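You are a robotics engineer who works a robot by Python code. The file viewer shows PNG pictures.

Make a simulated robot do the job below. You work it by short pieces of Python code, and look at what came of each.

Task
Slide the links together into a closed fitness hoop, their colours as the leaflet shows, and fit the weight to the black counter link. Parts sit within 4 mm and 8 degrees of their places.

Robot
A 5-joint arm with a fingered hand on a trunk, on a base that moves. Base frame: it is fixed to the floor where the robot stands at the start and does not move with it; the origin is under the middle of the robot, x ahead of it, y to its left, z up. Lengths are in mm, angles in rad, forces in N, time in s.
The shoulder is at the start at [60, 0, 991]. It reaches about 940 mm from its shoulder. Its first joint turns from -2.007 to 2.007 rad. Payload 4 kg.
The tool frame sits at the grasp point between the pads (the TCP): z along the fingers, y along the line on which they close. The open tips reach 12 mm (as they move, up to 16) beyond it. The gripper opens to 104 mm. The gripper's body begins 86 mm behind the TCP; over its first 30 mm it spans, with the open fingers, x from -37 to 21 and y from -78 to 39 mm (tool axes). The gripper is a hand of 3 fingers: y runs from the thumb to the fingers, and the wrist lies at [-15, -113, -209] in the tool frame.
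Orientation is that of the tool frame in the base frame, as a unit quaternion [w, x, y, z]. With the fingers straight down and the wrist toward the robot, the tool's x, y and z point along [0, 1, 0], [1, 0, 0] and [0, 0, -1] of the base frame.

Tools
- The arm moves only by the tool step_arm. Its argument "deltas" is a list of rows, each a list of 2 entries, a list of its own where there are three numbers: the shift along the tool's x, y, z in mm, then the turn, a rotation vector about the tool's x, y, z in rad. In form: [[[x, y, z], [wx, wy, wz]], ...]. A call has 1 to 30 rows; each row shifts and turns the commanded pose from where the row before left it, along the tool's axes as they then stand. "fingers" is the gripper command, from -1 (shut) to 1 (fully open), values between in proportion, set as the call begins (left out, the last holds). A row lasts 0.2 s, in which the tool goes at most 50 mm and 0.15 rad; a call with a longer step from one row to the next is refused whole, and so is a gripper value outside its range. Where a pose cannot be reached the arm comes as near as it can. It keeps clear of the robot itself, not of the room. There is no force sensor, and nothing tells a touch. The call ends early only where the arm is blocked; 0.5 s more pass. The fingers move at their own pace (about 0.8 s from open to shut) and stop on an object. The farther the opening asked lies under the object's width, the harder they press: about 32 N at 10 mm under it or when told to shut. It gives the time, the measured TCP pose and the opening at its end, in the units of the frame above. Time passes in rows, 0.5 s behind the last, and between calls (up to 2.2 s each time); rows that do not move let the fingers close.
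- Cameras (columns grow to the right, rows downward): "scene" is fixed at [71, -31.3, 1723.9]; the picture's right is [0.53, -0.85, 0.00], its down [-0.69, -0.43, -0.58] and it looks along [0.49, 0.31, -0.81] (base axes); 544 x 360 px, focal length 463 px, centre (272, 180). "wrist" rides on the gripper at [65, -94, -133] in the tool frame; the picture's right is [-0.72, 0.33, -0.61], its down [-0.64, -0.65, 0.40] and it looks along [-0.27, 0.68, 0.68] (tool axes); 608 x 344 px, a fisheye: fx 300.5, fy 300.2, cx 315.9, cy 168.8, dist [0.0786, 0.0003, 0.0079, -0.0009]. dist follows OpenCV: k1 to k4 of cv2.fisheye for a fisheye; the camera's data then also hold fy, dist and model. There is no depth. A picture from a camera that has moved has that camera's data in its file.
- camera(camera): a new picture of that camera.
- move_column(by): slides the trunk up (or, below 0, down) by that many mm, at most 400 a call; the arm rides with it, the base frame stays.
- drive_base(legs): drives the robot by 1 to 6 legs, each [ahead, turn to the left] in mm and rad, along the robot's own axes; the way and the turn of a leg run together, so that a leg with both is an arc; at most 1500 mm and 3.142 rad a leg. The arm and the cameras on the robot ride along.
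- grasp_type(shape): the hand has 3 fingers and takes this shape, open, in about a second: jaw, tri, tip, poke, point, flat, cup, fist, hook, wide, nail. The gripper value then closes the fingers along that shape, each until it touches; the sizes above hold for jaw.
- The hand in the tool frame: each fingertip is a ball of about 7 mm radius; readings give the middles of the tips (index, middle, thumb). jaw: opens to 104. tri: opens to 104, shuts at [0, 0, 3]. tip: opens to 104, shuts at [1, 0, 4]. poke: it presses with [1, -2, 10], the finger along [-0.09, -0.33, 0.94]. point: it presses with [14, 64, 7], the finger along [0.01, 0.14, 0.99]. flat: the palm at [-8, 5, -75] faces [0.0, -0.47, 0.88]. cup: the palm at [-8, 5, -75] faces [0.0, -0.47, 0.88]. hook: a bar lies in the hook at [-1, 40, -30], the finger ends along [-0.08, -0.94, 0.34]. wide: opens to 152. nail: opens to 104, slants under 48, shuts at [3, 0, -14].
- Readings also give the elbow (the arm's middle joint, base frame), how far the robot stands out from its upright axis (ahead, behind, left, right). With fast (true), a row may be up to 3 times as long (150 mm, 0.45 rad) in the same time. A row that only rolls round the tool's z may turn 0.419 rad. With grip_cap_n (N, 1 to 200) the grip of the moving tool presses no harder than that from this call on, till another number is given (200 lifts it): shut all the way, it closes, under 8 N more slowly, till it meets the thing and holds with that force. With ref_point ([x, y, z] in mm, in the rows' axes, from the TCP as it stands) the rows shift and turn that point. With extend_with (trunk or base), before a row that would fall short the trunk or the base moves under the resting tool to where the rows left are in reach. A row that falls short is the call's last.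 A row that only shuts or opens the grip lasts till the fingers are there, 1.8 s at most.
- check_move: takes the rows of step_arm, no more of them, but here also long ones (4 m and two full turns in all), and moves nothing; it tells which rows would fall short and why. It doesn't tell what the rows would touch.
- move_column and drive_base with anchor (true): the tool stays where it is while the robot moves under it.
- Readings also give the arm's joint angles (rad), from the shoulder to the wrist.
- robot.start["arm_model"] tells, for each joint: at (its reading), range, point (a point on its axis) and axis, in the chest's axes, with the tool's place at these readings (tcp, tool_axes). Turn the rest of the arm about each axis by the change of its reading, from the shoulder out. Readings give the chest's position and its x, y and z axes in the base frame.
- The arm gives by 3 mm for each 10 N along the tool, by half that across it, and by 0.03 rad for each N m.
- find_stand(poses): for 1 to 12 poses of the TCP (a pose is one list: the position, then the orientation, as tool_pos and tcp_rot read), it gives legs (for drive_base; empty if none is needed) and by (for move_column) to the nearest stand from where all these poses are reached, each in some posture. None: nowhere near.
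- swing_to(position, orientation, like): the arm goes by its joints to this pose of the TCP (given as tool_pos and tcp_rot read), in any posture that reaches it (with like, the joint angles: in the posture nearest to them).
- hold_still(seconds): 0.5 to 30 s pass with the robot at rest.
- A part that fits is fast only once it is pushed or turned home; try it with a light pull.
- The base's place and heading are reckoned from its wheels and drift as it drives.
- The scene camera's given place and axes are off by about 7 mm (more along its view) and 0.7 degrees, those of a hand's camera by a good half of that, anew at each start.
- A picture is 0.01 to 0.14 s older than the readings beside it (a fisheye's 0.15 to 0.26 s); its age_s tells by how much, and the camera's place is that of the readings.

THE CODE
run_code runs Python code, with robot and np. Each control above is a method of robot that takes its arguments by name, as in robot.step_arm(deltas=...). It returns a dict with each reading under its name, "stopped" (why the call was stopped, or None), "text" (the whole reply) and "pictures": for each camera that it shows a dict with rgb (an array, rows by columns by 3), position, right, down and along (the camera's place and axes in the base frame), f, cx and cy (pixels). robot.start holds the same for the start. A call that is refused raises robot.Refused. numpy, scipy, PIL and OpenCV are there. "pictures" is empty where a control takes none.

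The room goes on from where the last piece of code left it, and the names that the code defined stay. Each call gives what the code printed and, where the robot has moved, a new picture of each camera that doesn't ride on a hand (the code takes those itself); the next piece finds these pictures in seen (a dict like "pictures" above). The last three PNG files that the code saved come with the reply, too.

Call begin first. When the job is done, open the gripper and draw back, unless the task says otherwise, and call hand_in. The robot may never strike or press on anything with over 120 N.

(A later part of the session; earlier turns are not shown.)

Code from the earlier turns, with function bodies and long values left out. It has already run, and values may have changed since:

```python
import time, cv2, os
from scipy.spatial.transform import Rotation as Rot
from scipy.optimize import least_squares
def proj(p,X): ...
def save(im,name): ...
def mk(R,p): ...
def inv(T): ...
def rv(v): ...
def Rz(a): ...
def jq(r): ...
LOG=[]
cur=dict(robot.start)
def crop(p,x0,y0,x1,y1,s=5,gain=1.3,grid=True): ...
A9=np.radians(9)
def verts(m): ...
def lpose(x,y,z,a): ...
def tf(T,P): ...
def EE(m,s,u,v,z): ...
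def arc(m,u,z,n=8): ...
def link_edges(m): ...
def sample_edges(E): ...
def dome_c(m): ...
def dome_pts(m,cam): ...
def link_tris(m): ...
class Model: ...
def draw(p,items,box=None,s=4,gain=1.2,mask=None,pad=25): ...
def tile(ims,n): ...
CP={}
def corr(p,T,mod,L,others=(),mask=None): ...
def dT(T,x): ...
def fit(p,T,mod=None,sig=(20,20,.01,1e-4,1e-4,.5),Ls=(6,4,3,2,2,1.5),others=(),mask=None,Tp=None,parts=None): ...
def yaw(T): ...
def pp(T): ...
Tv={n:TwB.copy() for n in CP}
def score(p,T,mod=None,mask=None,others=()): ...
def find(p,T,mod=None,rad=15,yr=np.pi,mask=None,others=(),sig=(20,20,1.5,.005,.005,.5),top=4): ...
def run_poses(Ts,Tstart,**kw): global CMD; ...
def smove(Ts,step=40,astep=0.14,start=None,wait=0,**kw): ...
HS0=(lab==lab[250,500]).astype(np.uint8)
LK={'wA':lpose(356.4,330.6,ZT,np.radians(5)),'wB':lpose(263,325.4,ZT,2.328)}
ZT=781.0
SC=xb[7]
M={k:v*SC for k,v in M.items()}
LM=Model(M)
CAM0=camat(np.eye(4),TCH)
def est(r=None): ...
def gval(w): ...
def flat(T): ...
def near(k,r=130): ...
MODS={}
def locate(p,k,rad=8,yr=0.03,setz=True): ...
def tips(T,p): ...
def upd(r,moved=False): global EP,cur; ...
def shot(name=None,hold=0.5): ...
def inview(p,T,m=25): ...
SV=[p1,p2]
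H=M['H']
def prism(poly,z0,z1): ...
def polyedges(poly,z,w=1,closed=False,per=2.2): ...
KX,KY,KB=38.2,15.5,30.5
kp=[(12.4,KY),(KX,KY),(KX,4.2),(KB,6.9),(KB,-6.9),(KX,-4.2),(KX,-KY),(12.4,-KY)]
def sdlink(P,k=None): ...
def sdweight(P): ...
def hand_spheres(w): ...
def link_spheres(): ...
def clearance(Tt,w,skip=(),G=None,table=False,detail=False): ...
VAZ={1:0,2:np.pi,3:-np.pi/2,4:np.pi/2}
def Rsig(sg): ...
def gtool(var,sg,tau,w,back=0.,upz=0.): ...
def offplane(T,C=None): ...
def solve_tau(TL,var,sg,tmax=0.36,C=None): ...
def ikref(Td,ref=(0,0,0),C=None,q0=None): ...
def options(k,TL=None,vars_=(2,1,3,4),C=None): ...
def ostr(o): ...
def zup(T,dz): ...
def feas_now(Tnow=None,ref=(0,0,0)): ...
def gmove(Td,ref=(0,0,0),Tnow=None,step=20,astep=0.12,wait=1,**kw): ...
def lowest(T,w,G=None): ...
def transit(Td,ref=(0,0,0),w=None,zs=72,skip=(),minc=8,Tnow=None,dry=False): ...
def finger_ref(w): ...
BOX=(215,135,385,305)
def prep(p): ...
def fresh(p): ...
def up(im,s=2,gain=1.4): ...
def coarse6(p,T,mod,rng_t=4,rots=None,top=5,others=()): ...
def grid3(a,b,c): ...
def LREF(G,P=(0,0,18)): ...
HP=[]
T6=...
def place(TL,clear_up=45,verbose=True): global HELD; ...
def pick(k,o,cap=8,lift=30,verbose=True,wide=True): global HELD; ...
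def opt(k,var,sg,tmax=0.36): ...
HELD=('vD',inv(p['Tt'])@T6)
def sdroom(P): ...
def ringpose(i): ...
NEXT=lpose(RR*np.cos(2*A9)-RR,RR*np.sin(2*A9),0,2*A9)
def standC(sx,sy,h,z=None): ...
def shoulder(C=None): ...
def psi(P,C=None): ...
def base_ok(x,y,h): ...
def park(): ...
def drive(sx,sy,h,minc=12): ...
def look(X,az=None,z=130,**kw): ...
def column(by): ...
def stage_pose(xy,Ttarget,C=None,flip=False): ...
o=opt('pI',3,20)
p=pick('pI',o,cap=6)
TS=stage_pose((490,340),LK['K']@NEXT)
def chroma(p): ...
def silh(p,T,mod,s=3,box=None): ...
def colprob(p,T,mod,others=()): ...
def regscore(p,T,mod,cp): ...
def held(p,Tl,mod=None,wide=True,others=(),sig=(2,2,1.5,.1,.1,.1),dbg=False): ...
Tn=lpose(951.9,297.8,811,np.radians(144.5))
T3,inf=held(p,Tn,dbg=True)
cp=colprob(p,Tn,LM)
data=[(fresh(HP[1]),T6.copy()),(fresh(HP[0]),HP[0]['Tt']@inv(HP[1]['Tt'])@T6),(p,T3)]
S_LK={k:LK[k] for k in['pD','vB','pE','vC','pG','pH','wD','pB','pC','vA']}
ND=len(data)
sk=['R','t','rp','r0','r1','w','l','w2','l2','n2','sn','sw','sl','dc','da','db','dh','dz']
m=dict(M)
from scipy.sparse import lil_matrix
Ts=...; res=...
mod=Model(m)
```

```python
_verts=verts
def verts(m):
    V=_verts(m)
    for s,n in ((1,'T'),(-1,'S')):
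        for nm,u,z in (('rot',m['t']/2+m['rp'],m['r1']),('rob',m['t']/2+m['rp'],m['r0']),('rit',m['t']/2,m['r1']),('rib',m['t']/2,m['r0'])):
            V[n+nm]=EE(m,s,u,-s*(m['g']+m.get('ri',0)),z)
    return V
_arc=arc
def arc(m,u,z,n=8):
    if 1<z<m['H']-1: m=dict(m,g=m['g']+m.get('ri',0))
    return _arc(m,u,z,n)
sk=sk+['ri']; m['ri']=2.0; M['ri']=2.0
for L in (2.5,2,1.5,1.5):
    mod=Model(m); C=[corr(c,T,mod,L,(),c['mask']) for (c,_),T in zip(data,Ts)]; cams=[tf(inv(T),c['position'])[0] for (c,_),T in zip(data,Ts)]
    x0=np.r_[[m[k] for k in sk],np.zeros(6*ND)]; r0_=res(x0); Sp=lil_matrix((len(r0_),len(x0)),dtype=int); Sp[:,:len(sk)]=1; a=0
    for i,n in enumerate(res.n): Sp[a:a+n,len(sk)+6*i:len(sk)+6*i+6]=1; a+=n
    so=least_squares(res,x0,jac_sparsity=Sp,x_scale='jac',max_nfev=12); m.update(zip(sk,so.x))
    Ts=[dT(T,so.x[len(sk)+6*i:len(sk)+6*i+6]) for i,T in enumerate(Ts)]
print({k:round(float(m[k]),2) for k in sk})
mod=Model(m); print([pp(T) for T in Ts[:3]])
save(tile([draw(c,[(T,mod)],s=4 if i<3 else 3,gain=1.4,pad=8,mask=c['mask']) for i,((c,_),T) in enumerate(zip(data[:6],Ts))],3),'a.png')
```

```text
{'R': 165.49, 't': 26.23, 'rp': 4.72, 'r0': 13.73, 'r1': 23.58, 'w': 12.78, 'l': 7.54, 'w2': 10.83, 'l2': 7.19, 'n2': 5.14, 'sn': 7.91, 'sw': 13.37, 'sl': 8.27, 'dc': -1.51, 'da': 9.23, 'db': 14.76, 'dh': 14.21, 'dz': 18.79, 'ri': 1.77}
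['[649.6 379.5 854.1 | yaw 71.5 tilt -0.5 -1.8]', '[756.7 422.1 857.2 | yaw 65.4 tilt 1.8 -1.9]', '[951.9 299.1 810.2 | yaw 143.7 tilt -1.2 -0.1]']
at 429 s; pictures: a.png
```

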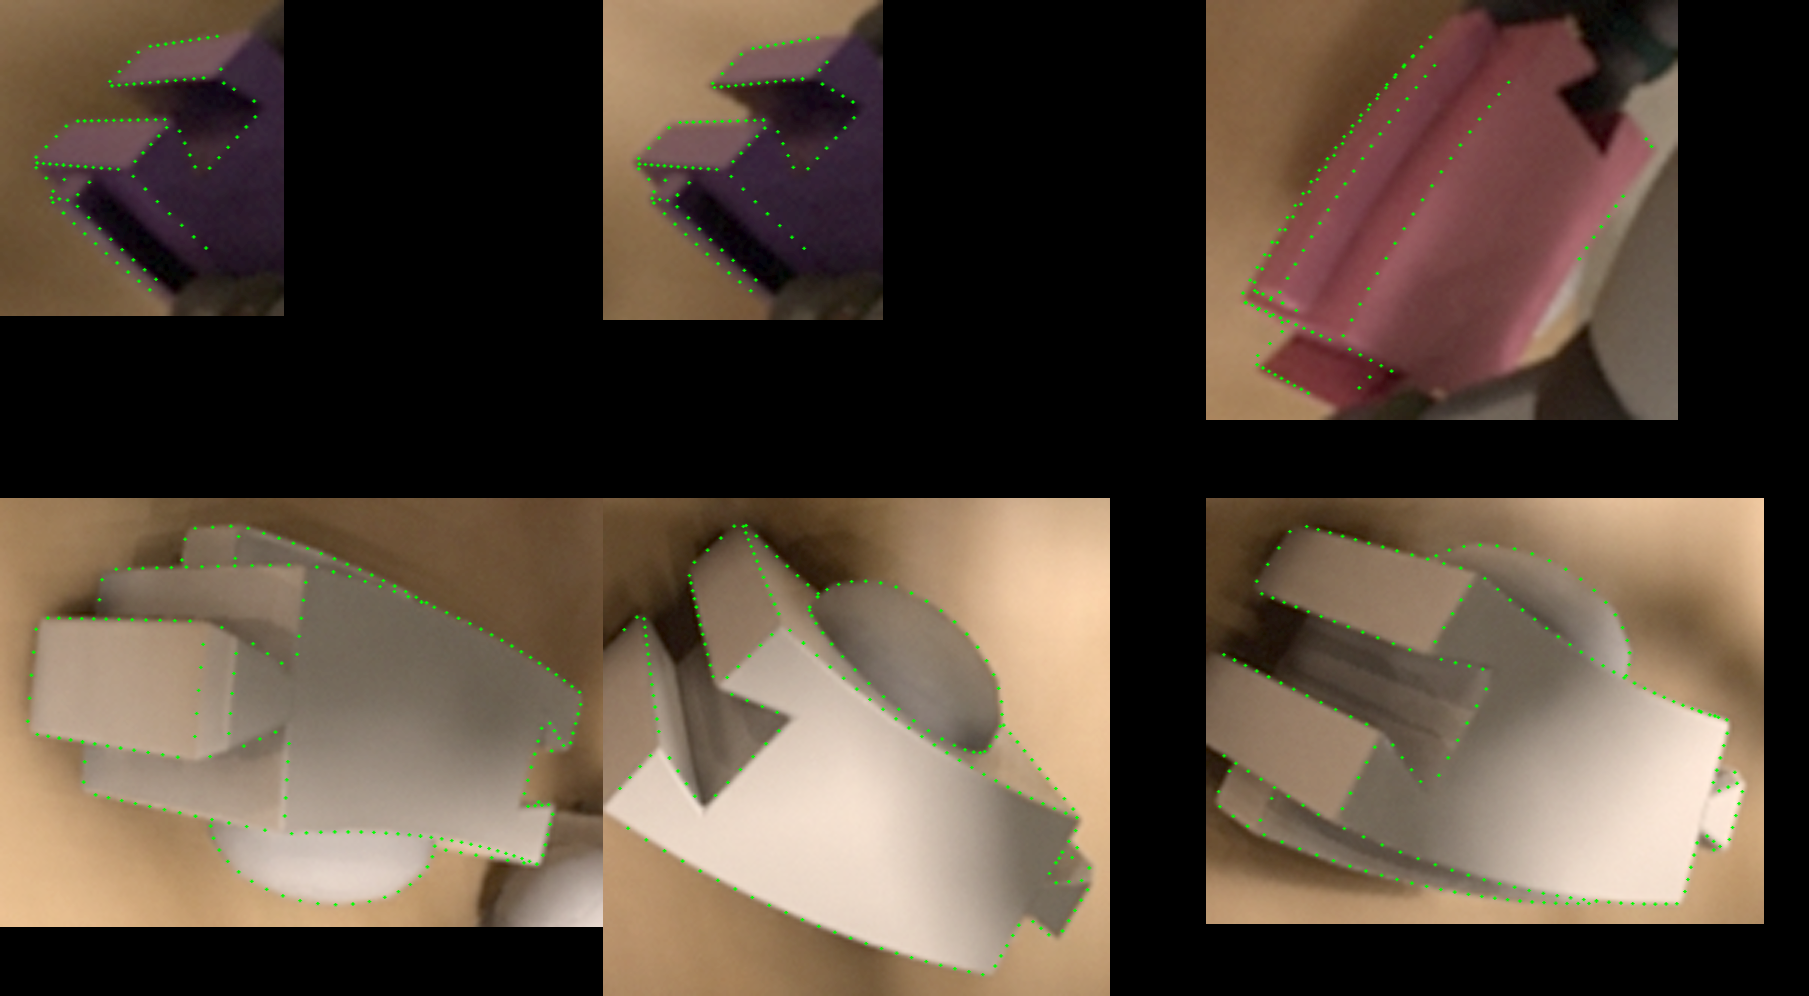

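```python
M=m; LM=Model(M); RR=M['R']; NEXT=lpose(RR*np.cos(2*A9)-RR,RR*np.sin(2*A9),0,2*A9)
E=[e for e in link_edges(M) if not(e[4] in('top','bot','rail') and e[0][0]>5 and abs(e[0][1]+e[1][1])/2<KY)]
E+=polyedges(kp,H)+polyedges(kp,0,.3)+[(np.r_[p_,H],np.r_[p_,0],10,.6,'x') for p_ in kp[1:3]+kp[5:7]]
tr=list(link_tris(M))+prism([(12,KY),(KB,KY),(KB,-KY),(12,-KY)],0,H)+prism([(KB,KY),(KX,KY),(KX,4.2),(KB,6.9)],0,H)+prism([(KB,-KY),(KX,-KY),(KX,-4.2),(KB,-6.9)],0,H)
KM=Model(M,E,np.array(tr)); MODS['K']=KM
def getmask(p,dil=3,fingers=True):
    m=HS0.copy(); ft=np.array(p['r']['fingertips']); u=proj(CAM0,ft)
    L=lambda a,b,r: cv2.line(m,tuple(int(x) for x in a),tuple(int(x) for x in b),1,int(2*r))
    dip=proj(CAM0,ft[:2]+[0,13,-12]); pip=proj(CAM0,ft[:2]+[0,20,-40])
    if fingers:
        for i,k in enumerate([(405,125),(410,150)]): L(u[i],dip[i],12); L(dip[i],pip[i],13); L(pip[i],k,15)
    else: m[:215,:352]=0
    ip=proj(CAM0,ft[2]+[0,-6,-21])[0]; mc=proj(CAM0,[0,ft[2,1]*0.55-25,-51])[0]
    L(u[2],ip,15); L(ip,mc,20); L(mc,(400,235),30)
    return cv2.dilate(m,np.ones((2*dil+1,2*dil+1),np.uint8))>0
_held=held
def held(p,Tl,mod=None,wide=True,others=(),sig=(2,2,1.5,.1,.1,.1),dbg=False):
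    mod=LM if mod is None else mod; m2=getmask(p,3,False)
    rots=grid3(range(-6,7,3),range(-9,7,3),range(-6,7,3)) if wide else grid3((-1.5,0,1.5),(-1.5,0,1.5),(-1.5,0,1.5))
    cp=colprob(p,Tl,mod,others); p2=p; m1=p['mask']; p['mask']=m2; cs=coarse6(p,Tl,mod,5 if wide else 2,rots,25 if wide else 8,others); p['mask']=m1
    cs=sorted(cs,key=lambda c:-(c[0]+regscore(p,c[1],mod,cp)))[:5 if wide else 3]; best=None
    for s_,Tc in cs:
        Tf,inf=fit(p,Tc,mod,sig=sig,Ls=(2,1.5,1.5),mask=m2,others=others,Tp=mk(Tc[:3,:3],Tl[:3,3])); inf['sc']=round(float(score(p,Tf,mod,m2,others)),2); inf['rs']=round(regscore(p,Tf,mod,cp),3)
        inf['tot']=inf['sc']+1.5*inf['rs']-0.0005*np.degrees(np.linalg.norm(Rot.from_matrix(Tf[:3,:3]@Tl[:3,:3].T).as_rotvec()))**2
        if dbg: print('   ',pp(Tf),inf['sc'],inf['rs'],inf['inl'])
        if best is None or inf['tot']>best[1]['tot']: best=(Tf,inf)
    return best
for h_ in HP:
    h2=fresh(h_); h2['mask']=getmask(h2); print(pp(held(h2,h2['Tt']@inv(HP[1]['Tt'])@T6,dbg=True)[0]))
def gtool(var,sg,tau,w,back=0.,upz=0.):
    Ra=Rz(VAZ[var]); R=Ra@rv([tau,0,0])@Rsig(sg)
    zf=max(10.5,9.0+8.7*abs(np.sin(tau)))
    if var==2: out=29.3
    elif var==1: out=25
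    else: zf=max(zf,19-35*np.tan(sg)); out=33 if var==3 else 39
    d=(18.7-zf)/np.cos(tau)
    F=np.array([0 if var<3 else -2.0,0,18.7+upz])+Ra@(np.array([out+back,0,0])+rv([tau,0,0])@np.array([0,0,-d]))
    return mk(R,F-R@np.array([0,w/2+7.5,4.2]))
def wgrip(var,sg): return {1:53.5,2:49.9,3:73,4:73}[var]/np.cos(sg+0.017)-15
def opt(k,var,sg,tmax=0.36):
    sg=np.radians(sg); tau,off=solve_tau(LK[k],var,sg,tmax); return dict(var=var,sg=sg,tau=tau,off=np.degrees(off),wg=wgrip(var,sg))
HELD=('pI',inv(p['Tt'])@Ts[2])
p=place(TS); save(draw(p,[(LK['pI'],LM)],s=4,gain=1.5),'a.png')
```

```text
[756.5 421.9 856.8 | yaw 65.2 tilt 1.9 -1.2] 0.77 0.912 0.82
    [756.5 421.9 856.8 | yaw 65.2 tilt 1.8 -1.3] 0.77 0.911 0.81
    [756.3 421.7 857.0 | yaw 65.3 tilt 2.1 -0.7] 0.78 0.916 0.82
    [756.5 421.9 856.8 | yaw 65.2 tilt 1.9 -1.3] 0.77 0.911 0.83
    [756.4 421.8 857.0 | yaw 65.3 tilt 2.0 -0.8] 0.77 0.916 0.83
[756.3 421.7 857.0 | yaw 65.3 tilt 2.1 -0.7]
    [649.5 379.5 853.5 | yaw 71.1 tilt -0.6 -1.6] 0.79 0.945 0.88
    [649.6 379.6 853.4 | yaw 71.1 tilt -0.7 -1.7] 0.78 0.944 0.87
    [649.5 379.6 853.4 | yaw 71.1 tilt -0.6 -1.6] 0.78 0.945 0.87
    [649.5 379.5 853.4 | yaw 71.2 tilt -0.6 -1.5] 0.79 0.945 0.88
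    [649.5 379.5 853.4 | yaw 71.1 tilt -0.7 -1.6] 0.78 0.945 0.88
[649.5 379.5 853.4 | yaw 71.2 tilt -0.6 -1.5]
pI [492.5 338.3 781.4 | yaw -123.7 tilt 0.0 0.1] sc 0.74 inl 0.84 n 223
 placed, tilt at set-down 11.9, off [ 2.5 -1.7] -2.1
at 438 s; pictures: scene, a.png
```

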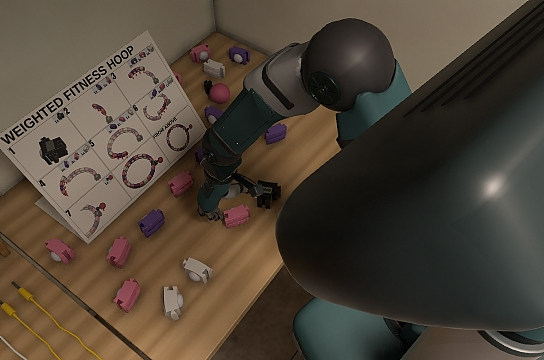

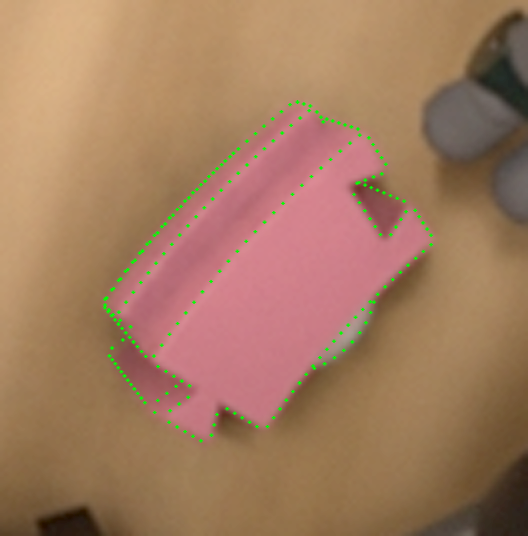

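```python
PS=EE(M,-1,0,4,0); PTB=EE(M,1,0,4,H)
CHAIN=['K']
def measure(p,prev,G,wide=False,verbose=True,others_extra=()):
    Th0=p['Tt']@G; k=HELD[0]; pm=MODS.get(prev,LM)
    oth=[(Th0,LM)]+[(LK[j],MODS.get(j,LM)) for j in CHAIN if j!=prev and np.linalg.norm(LK[j][:2,3]-LK[prev][:2,3])<70]
    Tp,ip=find(p,LK[prev],pm,rad=5,yr=0.025,mask=p['mask'],others=oth,sig=(20,20,0.6,.004,.004,.5),top=2)
    Th,ih=held(p,Th0,LM,wide=wide,sig=(1.5,1.5,0.8,.03,.03,.03),others=[(Tp,pm)])
    Tn=lpose(*Tp[:3,3],yaw(Tp))@NEXT; Rj=Rz(yaw(Tp)+A9)
    d=Rj.T@(tf(Th,PS)[0]-tf(Tp,PTB)[0]); r=np.degrees(Rot.from_matrix(Tn[:3,:3].T@Th[:3,:3]).as_rotvec())
    if verbose: print('  slot-tab: rad %.2f tan %.2f up %.2f | tilt %.1f %.1f yaw %.1f | prev %s %.2f | held %.2f %.2f | w %.1f'%(*d,*r,pp(Tp),ip['sc'],ih['sc'],ih['rs'],cur['grip_width']))
    return dict(Tp=Tp,Th=Th,d=d,r=r,Rj=Rj,Tn=Tn,ip=ip,ih=ih,p=p,G=inv(p['Tt'])@Th,pm=pm)
def mdraw(m_,s=4,box=(190,100,380,290)): return draw(m_['p'],[(m_['Th'],LM),(m_['Tp'],m_['pm'])],box,s,1.5,mask=getmask(m_['p'],0,False))
p=pick('pI',opt('pI',2,25),cap=6)
G=HELD[1]; Tt_=zup(LK['K']@NEXT,H+8); F,q,e,ok=ikref(Tt_@inv(G),tf(G,PS)[0]); print('tilt',e,ok)
transit(Tt_@inv(G),tf(G,PS)[0],skip=('K',)); p=shot(); m1=measure(p,'K',G,wide=True); ims=[mdraw(m1)]
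column(-3); p=shot(); m2=measure(p,'K',m1['G']); ims.append(mdraw(m2))
print(tf(inv(m1['Tp']),m1['p']['Tt'][:3,3]),tf(inv(m2['Tp']),m2['p']['Tt'][:3,3]))
save(tile(ims,2),'a.png')
```

```text
pI [492.5 338.2 782.0 | yaw -123.4 tilt 0.0 0.0] sc 0.76 inl 0.77 n 199
pI [493.3 338.0 781.0 | yaw -123.4 tilt 0.0 0.0] sc 0.76 inl 0.64 n 157
pI [492.3 338.1 781.1 | yaw -123.4 tilt -0.0 -0.0] sc 0.74 inl 0.66 n 148
 pre [[-33.2, -9.2, 10.5], [-31.9, 7.1, 10.4], [25.6, 0.5, 38.4]] 49.3
 held [491.9 336.9 810.2 | yaw -122.6 tilt 0.7 -3.1] 0.75 [[-27.6, -9.0, 14.4], [-27.2, 7.9, 14.4], [19.1, 1.4, 32.8]] 35.9 [[9.4, 25.3, 3.7], [-7.4, 24.5, 2.4], [0.3, -25.2, 3.1]]
tilt 0.1363091315440251 True
  slot-tab: rad 0.58 tan 1.00 up 10.32 | tilt -0.3 -0.2 yaw -0.2 | prev [594.1 317.6 780.5 | yaw -158.9 tilt -0.0 0.0] 0.78 | held 0.79 0.98 | w 36.0
shoulder [ 419.  -94. 1109.]
  slot-tab: rad 1.04 tan 0.89 up 8.05 | tilt -0.4 -0.4 yaw -0.3 | prev [593.6 317.8 780.9 | yaw -158.6 tilt -0.1 0.0] 0.79 | held 0.79 0.98 | w 36.0
[[-13.383  52.08   73.994]] [[-13.042  52.121  71.525]]
at 454 s; pictures: scene, pick.png, a.png
```

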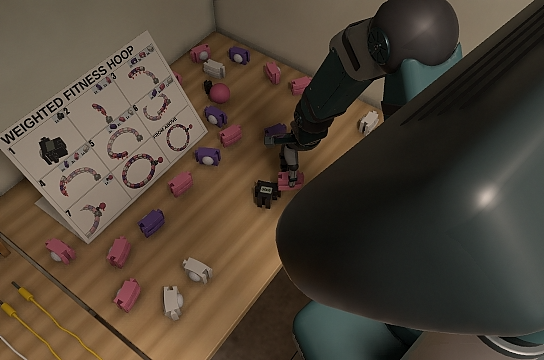

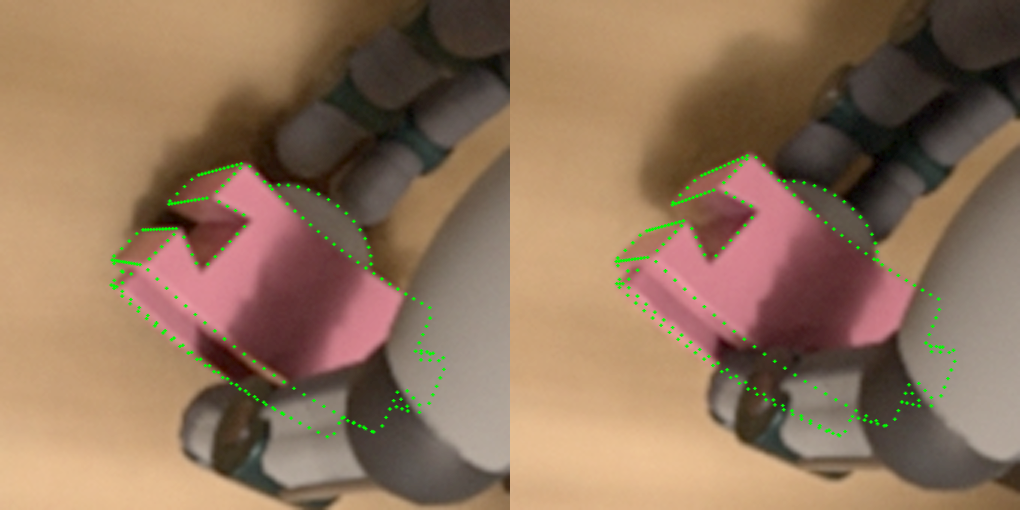

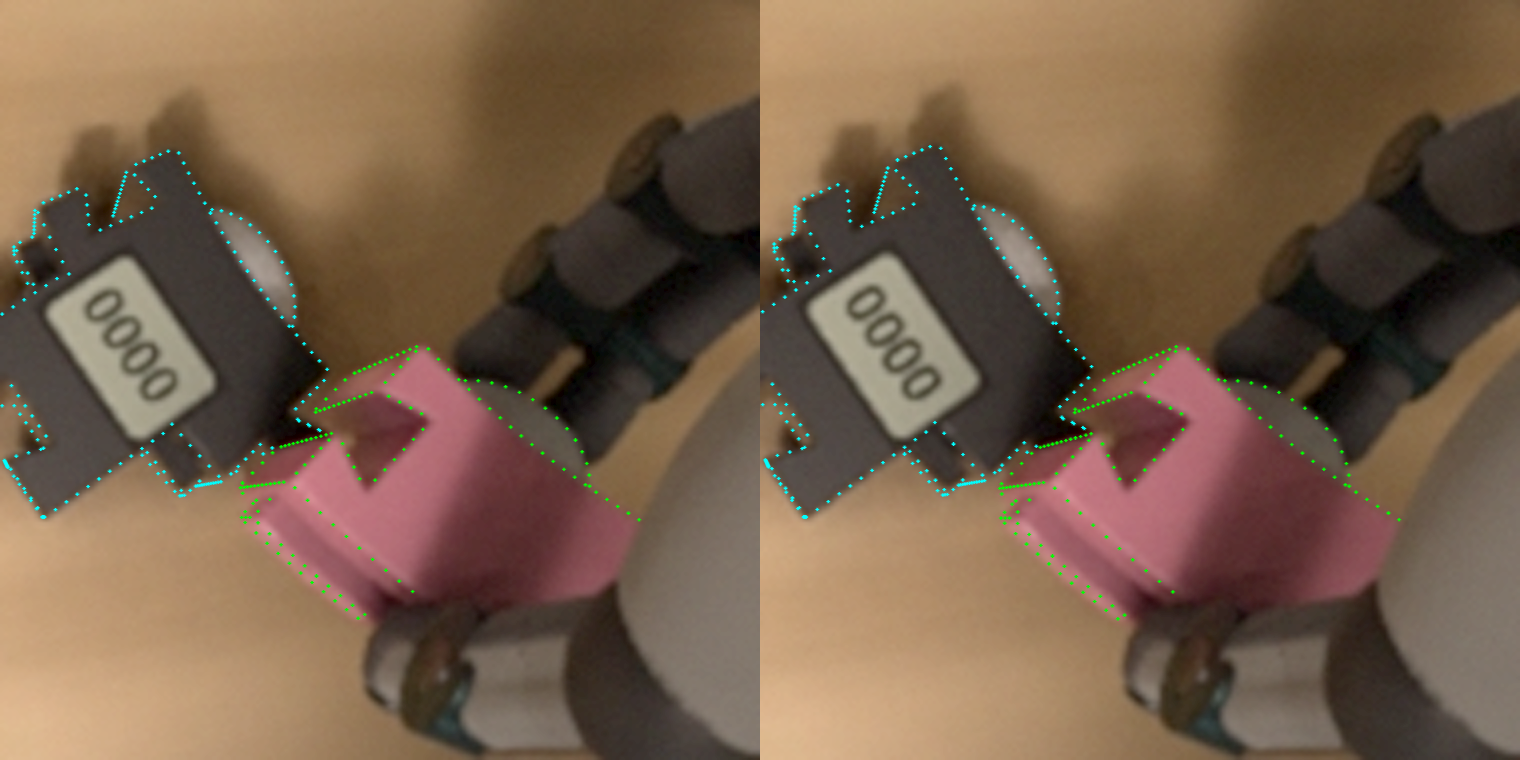

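```python
def column(by,q=True):
    r=upd(robot.move_column(by=float(by)),abs(by)>45)
    if not q: print('shoulder',shoulder().round())
    return r
def shift(d,dyaw=0.,ref=(0,0,0),wait=1,**kw):
    S=feas_now(); P=tf(S,ref)[0]; T=mk(Rz(dyaw)@S[:3,:3],P+np.array(d)-Rz(dyaw)@S[:3,:3]@np.array(ref))
    F=ikref(T,ref,q0=jq(cur))[0]; n=max(1,int(np.ceil(np.linalg.norm(d)/6)))
    if n==1: return run_poses([F]*(1+wait),S,**kw)
    return smove(F,step=6,start=S,wait=wait,**kw)
def servo(prev,m_,gap=3.,tan=0.5,tol=0.35,n=10):
    for it in range(n):
        e=np.array([0,tan,gap])-m_['d']; ey=-m_['r'][2]
        if abs(e[0])<tol and abs(e[1])<tol+.05 and abs(e[2])<1.5 and abs(ey)<1.2: return m_
        g=1.0 if np.linalg.norm(e[:2])>1 else 0.85
        if abs(e[2])<1.0: e[2]=0
        shift(m_['Rj']@(e*[g,g,1]),np.radians(ey) if abs(ey)>0.8 else 0,tf(m_['G'],PS)[0])
        p=shot(); m_=measure(p,prev,m_['G']); LK[prev]=flat(m_['Tp'])
    print('servo not converged'); return m_
m3=servo('K',m2); ims=[mdraw(m3)]
column(-(m3['d'][2]+5)); p=shot(); m4=measure(p,'K',m3['G']); ims.append(mdraw(m4)); print(pp(inv(m3['G'])@m4['G']))
save(tile(ims,2),'a.png')
```

```text
slot-tab: rad -0.47 tan 0.51 up 2.54 | tilt -0.5 -0.4 yaw -0.1 | prev [594.3 317.4 780.8 | yaw -158.8 tilt -0.1 -0.0] 0.78 | held 0.79 0.99 | w 36.0
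  slot-tab: rad -0.34 tan 0.64 up 2.69 | tilt -0.4 -0.4 yaw -0.1 | prev [594.4 317.6 780.7 | yaw -158.8 tilt -0.0 -0.0] 0.79 | held 0.79 0.99 | w 36.0
  slot-tab: rad -0.66 tan 0.12 up -5.13 | tilt -0.6 -0.7 yaw 0.4 | prev [593.8 317.5 780.1 | yaw -159.3 tilt -0.1 -0.0] 0.79 | held 0.79 0.99 | w 36.0
[0.2 -0.1 0.1 | yaw 0.0 tilt -0.1 -0.3]
at 458 s; pictures: scene, a.png
```

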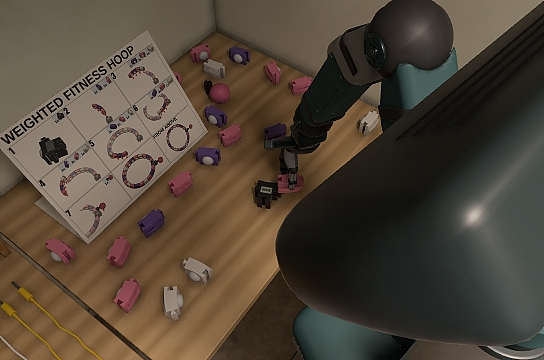

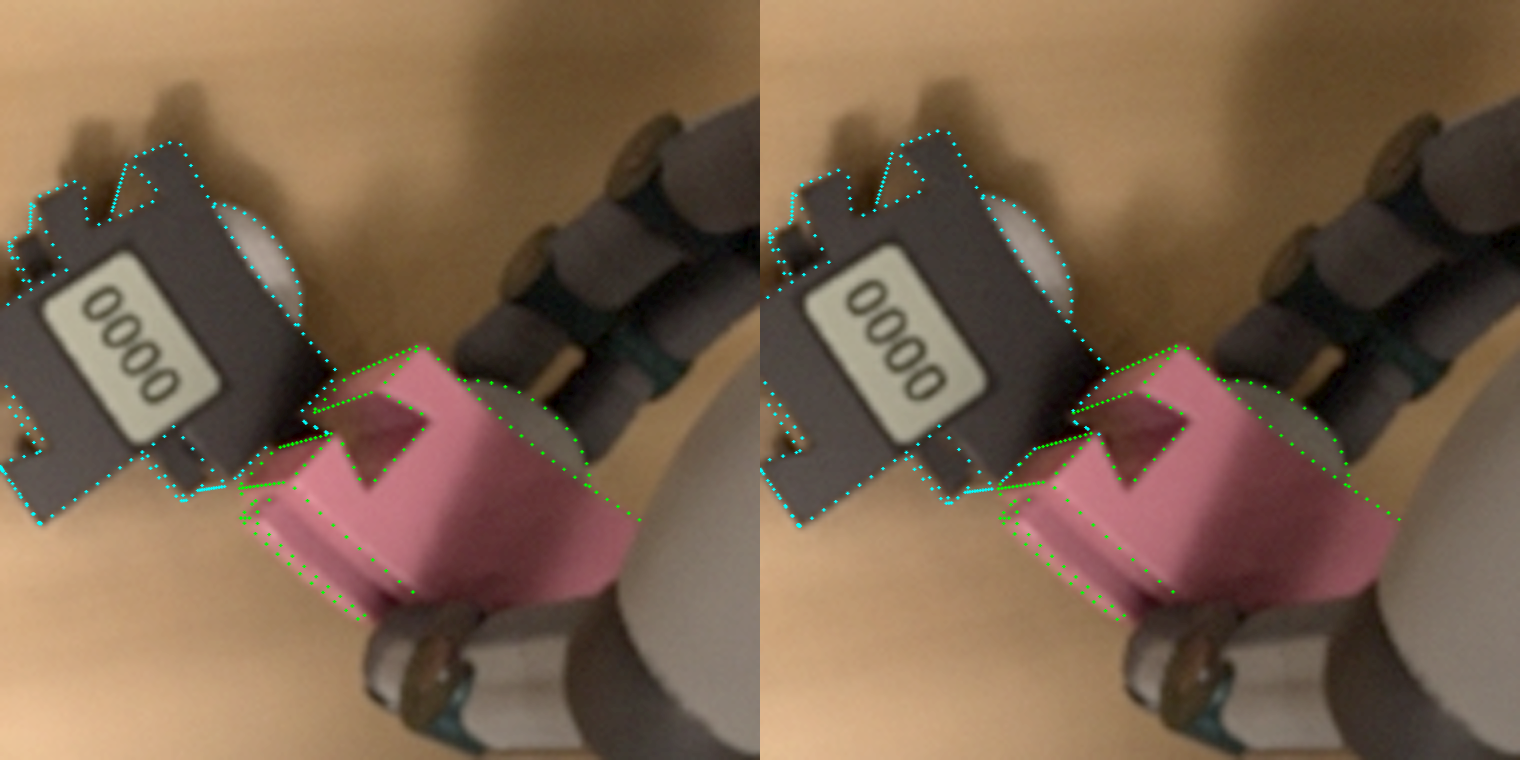

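```python
m_=m4; ims=[]
for dz in (10,10,7,4):
    column(-dz); p=shot(); m5=measure(p,'K',m_['G']); print('   slip',pp(inv(m3['G'])@m5['G'])); m_=m5; ims.append(mdraw(m5,3))
save(tile(ims,2),'a.png')
```

```text
slot-tab: rad -0.41 tan -0.17 up -14.96 | tilt -0.2 -1.0 yaw 0.6 | prev [593.6 317.1 780.6 | yaw -159.6 tilt -0.0 -0.0] 0.78 | held 0.79 0.99 | w 36.0
   slip [0.4 -0.1 0.4 | yaw -0.2 tilt 0.2 -0.5]
  slot-tab: rad -0.10 tan -0.56 up -24.46 | tilt -0.4 -1.1 yaw 0.3 | prev [593.7 316.4 781.0 | yaw -159.3 tilt -0.0 -0.0] 0.77 | held 0.81 0.99 | w 36.0
   slip [0.4 -0.2 0.6 | yaw -0.1 tilt 0.1 -0.6]
  slot-tab: rad -0.27 tan -1.08 up -31.56 | tilt -0.3 -1.0 yaw 0.3 | prev [594.1 316.4 780.6 | yaw -159.3 tilt -0.0 -0.0] 0.76 | held 0.82 0.98 | w 35.2
   slip [0.4 -0.4 0.8 | yaw -0.1 tilt 0.2 -0.5]
  slot-tab: rad 0.35 tan -0.56 up -35.65 | tilt -0.6 -1.6 yaw -0.5 | prev [594.0 316.2 780.8 | yaw -159.4 tilt -0.0 -0.1] 0.76 | held 0.82 0.96 | w 34.9
   slip [0.9 -0.3 0.8 | yaw -1.0 tilt -0.1 -1.2]
at 463 s; pictures: scene, a.png
```

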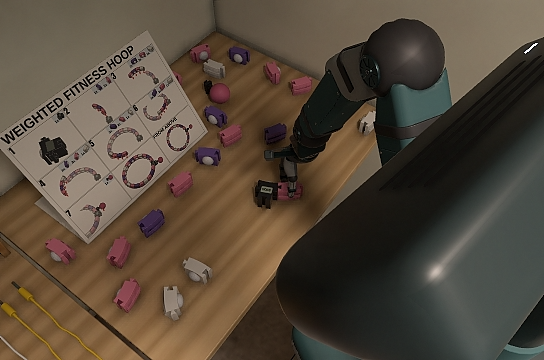

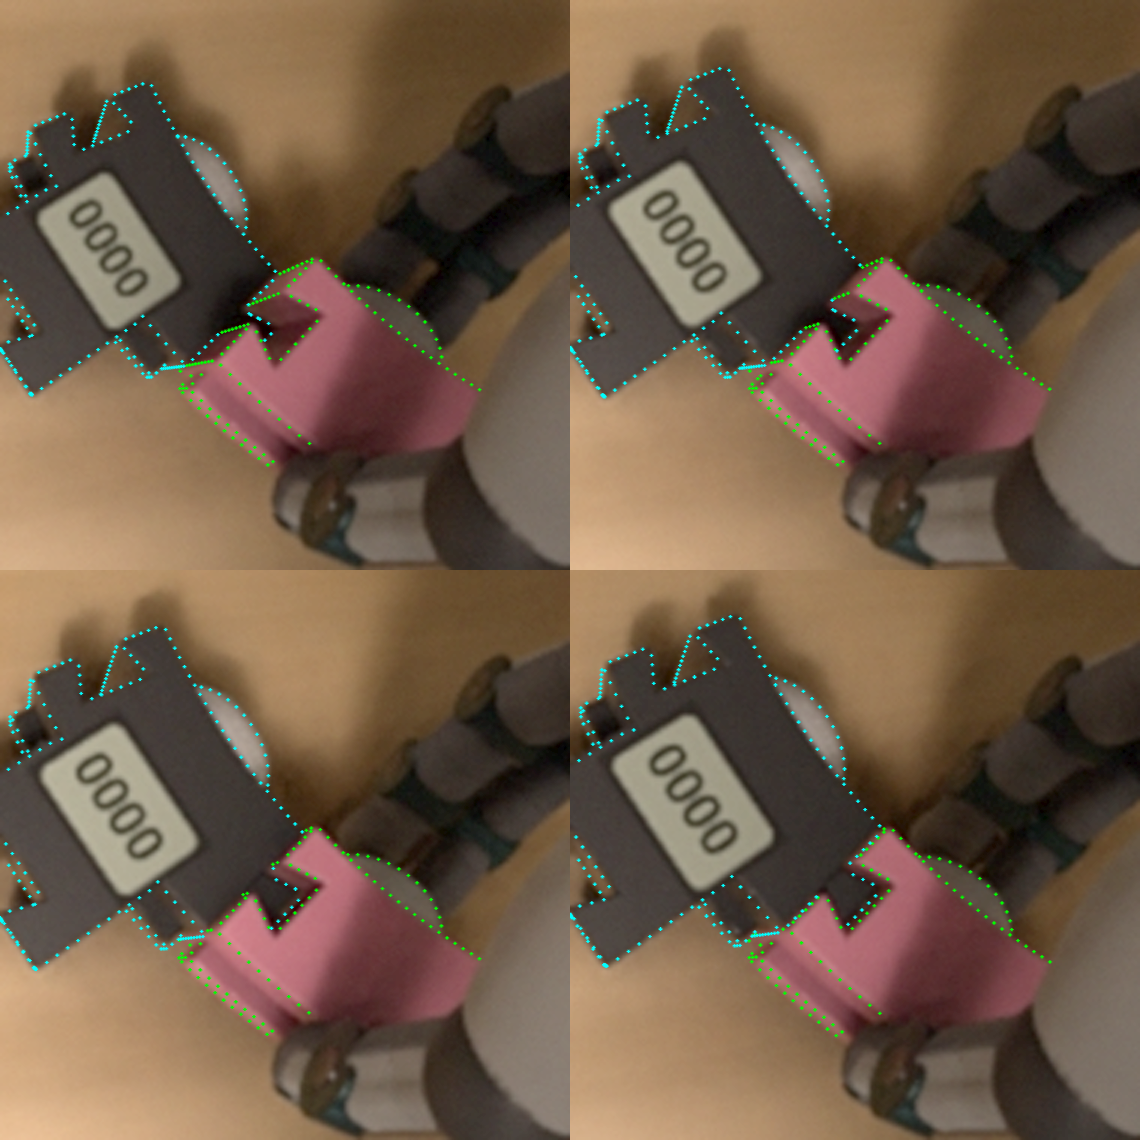

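```python
ims=[]
column(-3.5); p=shot(); m6=measure(p,'K',m_['G']); print('   slip',pp(inv(m3['G'])@m6['G']),est()[2,3]); ims.append(mdraw(m6,3))
column(9); p=shot()
Th,ih=held(p,p['Tt']@m6['G'],wide=True); print('held',pp(Th),ih['sc'],'slip',pp(inv(m3['G'])@inv(p['Tt'])@Th))
for T0_ in (LK['K'],Th@inv(NEXT)):
    Tk,ik_=held(p,T0_,KM,wide=True,sig=(3,3,3,.1,.1,.1),others=[(Th,LM)]); print('K',pp(Tk),ik_['sc'],pp(inv(Tk@NEXT)@Th))
ims.append(draw(p,[(Th,LM),(Tk,KM)],(190,100,380,290),3,1.5))
save(tile(ims,2),'a.png')
```

```text
slot-tab: rad -0.05 tan -0.88 up -37.17 | tilt -0.5 -1.1 yaw -0.2 | prev [594.5 316.5 780.9 | yaw -159.2 tilt -0.0 -0.0] 0.79 | held 0.82 0.94 | w 35.0
   slip [0.8 -0.5 1.1 | yaw -0.4 tilt -0.0 -0.7] 806.2115711277435
held [619.9 269.5 789.5 | yaw -142.8 tilt 2.5 -2.7] 0.78 slip [1.8 1.6 1.7 | yaw -1.9 tilt 2.9 -2.3]
K [594.3 316.6 780.9 | yaw -159.6 tilt -0.8 -0.2] 0.78 [1.1 1.5 9.4 | yaw -1.3 tilt 3.4 -2.7]
K [594.3 315.0 782.3 | yaw -160.0 tilt 1.2 -0.5] 0.71 [-0.1 0.6 6.2 | yaw -0.8 tilt 1.6 -1.9]
at 465 s; pictures: scene, a.png
```

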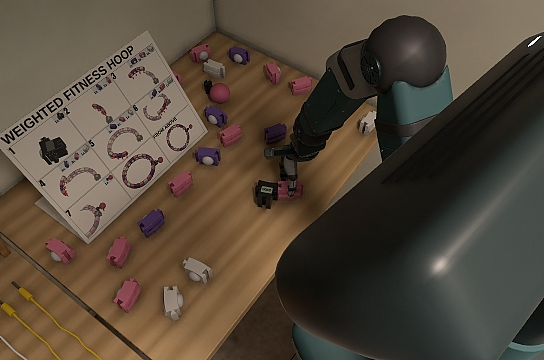

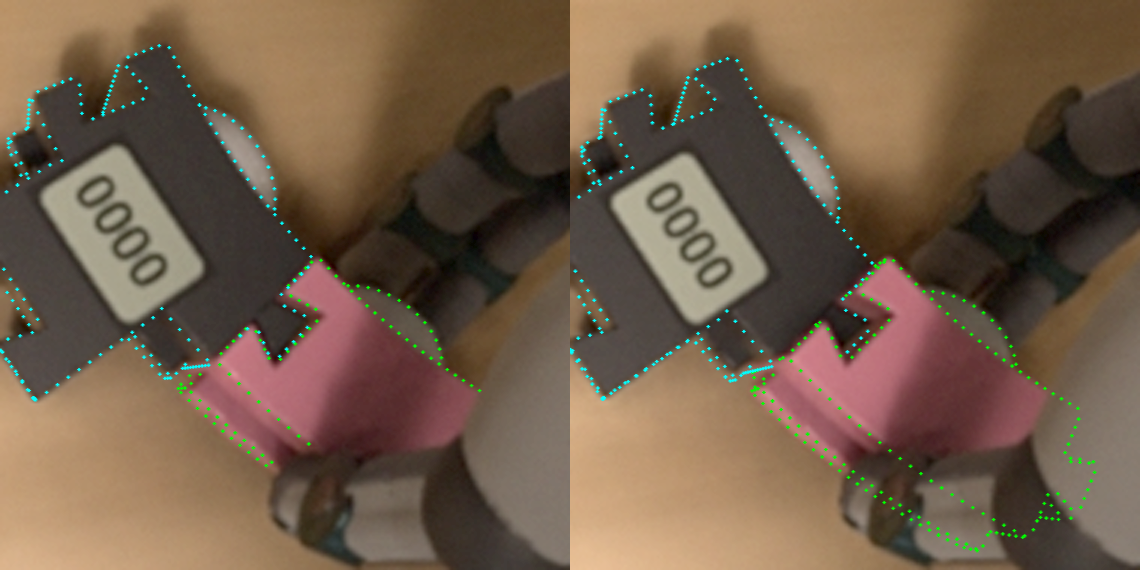

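```python
print([(l['time_s'],l['tool_pos'][2],l['chest position'][2],l['grip_width']) for l in LOG[-16:]])
ims=[]
column(-9); p=shot(); m7=measure(p,'K',m6['G']); print(cur['tool_pos'],cur['chest position'],cur['fingertips'])
column(-3); p=shot(); m7=measure(p,'K',m7['G']); print(cur['tool_pos'],cur['chest position'],cur['fingertips']); ims.append(mdraw(m7,3))
upd(robot.hold_still(seconds=1.0))
column(12); p=shot(); m8=measure(p,'K',m7['G']); ims.append(mdraw(m8,3)); print(cur['tool_pos'],cur['chest position'])
save(tile(ims,2),'a.png')
```

```text
[(456.0, 846.7, 1110.1, 36.0), (456.5, 846.7, 1110.1, 36.0), (457.2, 838.3, 1100.1, 36.0), (457.7, 838.4, 1100.5, 36.0), (458.6, 829.2, 1092.1, 36.0), (459.1, 829.2, 1092.1, 36.0), (459.9, 819.9, 1084.2, 36.0), (460.4, 819.8, 1084.3, 36.0), (461.2, 812.8, 1073.4, 35.9), (461.7, 812.5, 1073.5, 35.2), (462.3, 808.4, 1070.3, 34.9), (462.8, 808.4, 1070.5, 34.9), (463.4, 807.2, 1067.2, 34.9), (463.9, 807.0, 1067.5, 35.0), (464.8, 813.3, 1075.9, 34.7), (465.3, 813.4, 1075.8, 34.7)]
  slot-tab: rad 0.07 tan -0.50 up -37.15 | tilt 0.1 -1.4 yaw 0.1 | prev [593.5 315.4 780.8 | yaw -158.1 tilt -0.0 -0.1] 0.77 | held 0.81 0.93 | w 34.3
[627.7, 277.0, 805.8] [388.0, -141.2, 1067.2] [[8.6, 23.5, 3.9], [-8.5, 23.5, 4.1], [-0.2, -26.5, 3.8]]
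  slot-tab: rad -0.19 tan -0.39 up -37.96 | tilt 0.1 -0.7 yaw -0.1 | prev [593.4 315.2 780.8 | yaw -157.9 tilt -0.0 -0.0] 0.77 | held 0.81 0.94 | w 33.3
[628.7, 276.9, 804.0] [387.9, -141.5, 1067.2] [[9.1, 23.0, 3.5], [-8.5, 23.5, 4.1], [-0.1, -26.0, 3.0]]
  slot-tab: rad 0.30 tan -0.49 up -29.05 | tilt 0.5 -2.3 yaw -0.6 | prev [593.4 315.0 781.3 | yaw -158.4 tilt 0.0 -0.2] 0.78 | held 0.82 0.98 | w 33.1
[628.3, 276.0, 814.0] [388.6, -140.6, 1073.7]
at 470 s; pictures: scene, a.png
```

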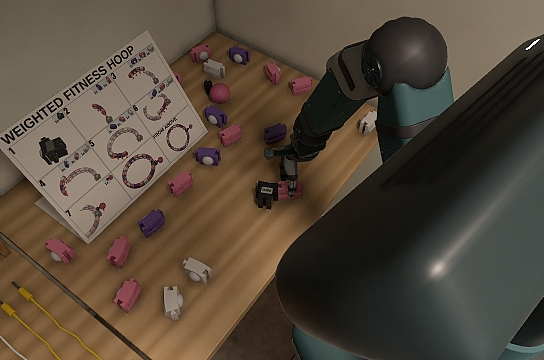

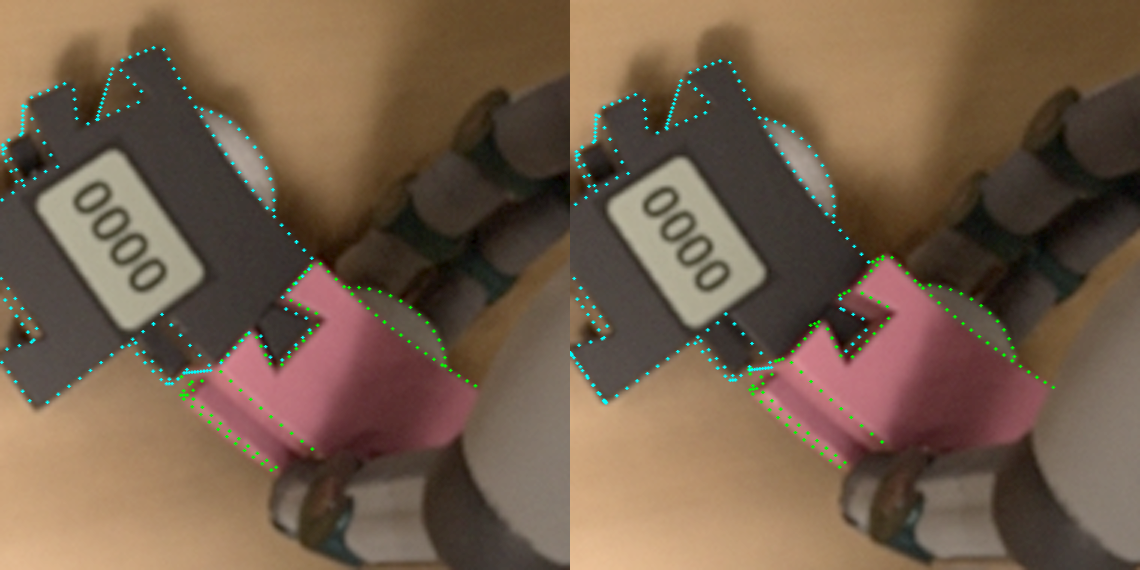

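```python
def release(up_=45):
    global HELD
    k,G=HELD; ref=LREF(G); w=cur['grip_width']; y=est()[:3,1]
    shift(-y*0.5+[0,0,0.5],0,ref,wait=2,fingers=gval(w+9))
    shift(-y*1.0+[0,0,1.5],0,ref,wait=1,fingers=gval(w+18)); HELD=None
    shift([0,0,up_],0,ref)
column(-9.5); release(); column(40)
LK['pI']=LK['K']@NEXT; p=shot()
T,inf=locate(p,'K',rad=5); LK['K']=flat(T); T,inf=locate(p,'pI',rad=5); LK['pI']=flat(T); print('joint',pp(inv(LK['K']@NEXT)@LK['pI']))
ims=[draw(p,[(LK['K'],KM),(LK['pI'],LM)],s=3,gain=1.5)]
def press_pose(TL,sg=12,y=-6):
    sg=np.radians(sg); tau,off=solve_tau(TL,2,sg,0.5); T=TL@gtool(2,sg,tau,2); tp=tf(T,[[8.7,7.5,4.2],[-8.7,7.5,4.2],[0,-7.5,3]])
    low=tp[tp[:,2].argmin()]; tgt=tf(TL,[0,y,H+7.3])[0]; return mk(T[:3,:3],T[:3,3]+tgt-low)
Tp_=press_pose(LK['pI']); transit(zup(Tp_,10),w=2,skip=('pI','K'),zs=55); z0=est()[2,3]; c0=cur['chest position'][2]
column(-10); z1=est()[2,3]; column(-4); z2=est()[2,3]; column(-4); upd(robot.hold_still(seconds=1)); z3=est()[2,3]; print(z0,z1,z2,z3,cur['fingertips']); p=shot(); ims.append(crop(p,150,100,380,300,3,1.5,False))
column(18); shift([0,0,30]); save(tile(ims,2),'a.png')
```

```text
K [593.3 316.7 780.7 | yaw -158.5 tilt -0.0 0.0] sc 0.77 inl 0.7 n 263
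pI [619.0 272.7 782.8 | yaw -140.0 tilt 0.0 0.0] sc 0.81 inl 0.82 n 190
joint [-0.0 -0.8 0.0 | yaw 0.5 tilt 0.0 0.0]
843.3107536324176 833.3197725360016 829.912974567326 828.7185126859774 [[9.4, 2.5, 4.3], [-9.7, 3.1, 2.0], [0.3, -3.5, 3.2]]
at 484 s; pictures: scene, a.png
```

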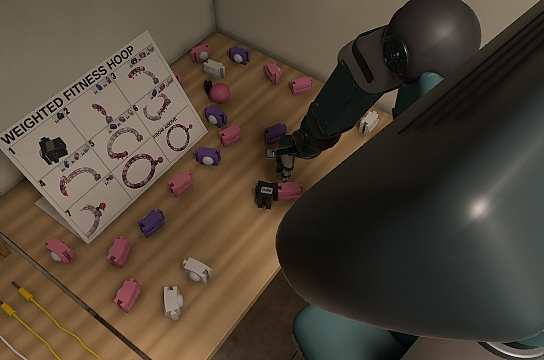

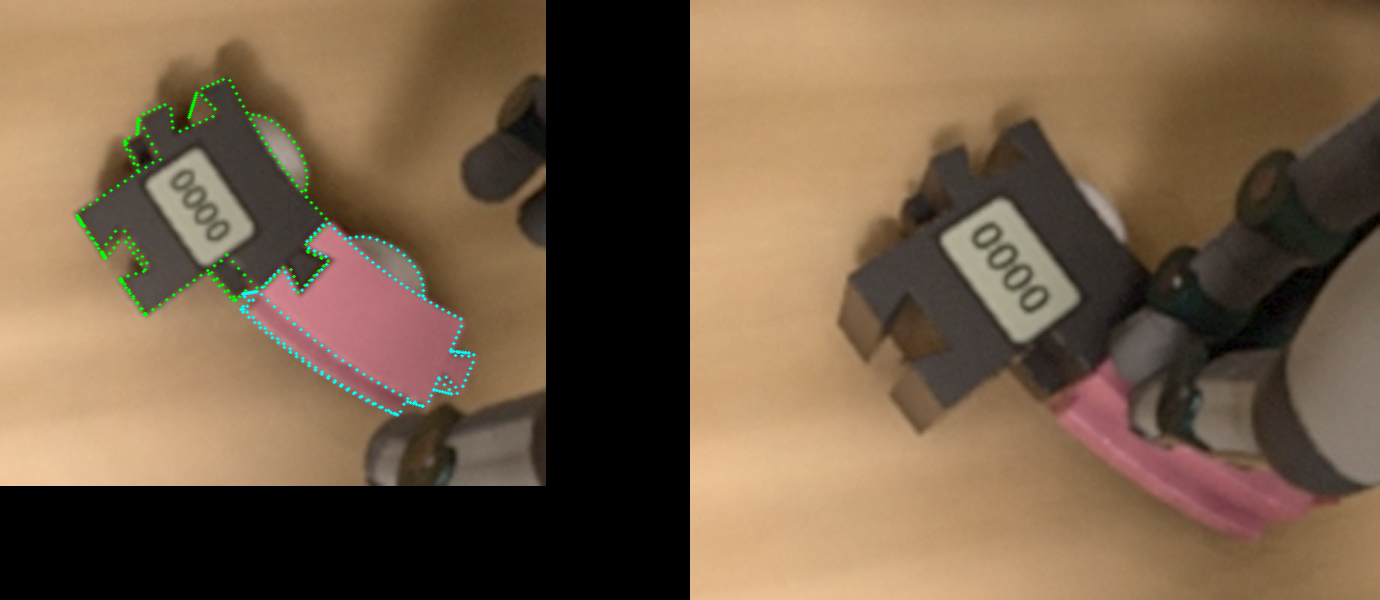

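```python
def zstep(p,a,b):
    o=[]
    for k in(a,b):
        T,inf=find(p,LK[k],MODS.get(k,LM),rad=4,yr=0.02,mask=p['mask'],others=near(k,70),sig=(20,20,5,.003,.003,.5),top=1); o.append(T)
    return pp(inv(o[0]@NEXT)@o[1])
for az in(0.5,-0.6,1.8):
    p=look(LK['pI'][:2,3]+[-12,20],az=az,z=90,w=50,zs=50); print(zstep(p,'K','pI'))
try:
    p=pick('pI',opt('pI',2,25),cap=6,lift=9)
except Exception as ex: print(ex)
p=shot(); m8=measure(p,'K',HELD[1]); save(mdraw(m8),'a.png')
```

```text
[-0.5 -0.5 -0.2 | yaw 0.3 tilt -0.0 -0.0]
[-0.7 -0.4 1.0 | yaw 0.3 tilt -0.0 -0.1]
[-0.4 -0.6 1.3 | yaw 0.2 tilt -0.0 -0.1]
pI [619.1 272.1 782.7 | yaw -139.9 tilt 0.0 0.0] sc 0.81 inl 0.78 n 147
pI [619.8 271.8 781.6 | yaw -140.0 tilt 0.0 0.0] sc 0.81 inl 0.62 n 118
pI [619.8 271.7 781.7 | yaw -140.1 tilt 0.0 0.0] sc 0.8 inl 0.54 n 109
 pre [[-33.0, -9.3, 10.9], [-34.1, 7.7, 9.6], [23.9, 2.0, 39.2]] 48.7
 held [621.2 268.0 791.6 | yaw -141.5 tilt 4.9 -2.7] 0.76 [[-27.0, -13.2, 13.7], [-28.2, 4.7, 11.4], [19.8, 0.0, 33.5]] 36.1 [[9.3, 24.9, 4.7], [-8.8, 25.5, 3.9], [0.4, -26.8, 2.6]]
  slot-tab: rad 0.16 tan 0.42 up -27.98 | tilt 1.6 -1.9 yaw -0.5 | prev [593.7 315.3 781.4 | yaw -158.4 tilt -0.1 0.0] 0.78 | held 0.84 1.00 | w 36.1
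at 506 s; pictures: scene, pick.png, a.png
```

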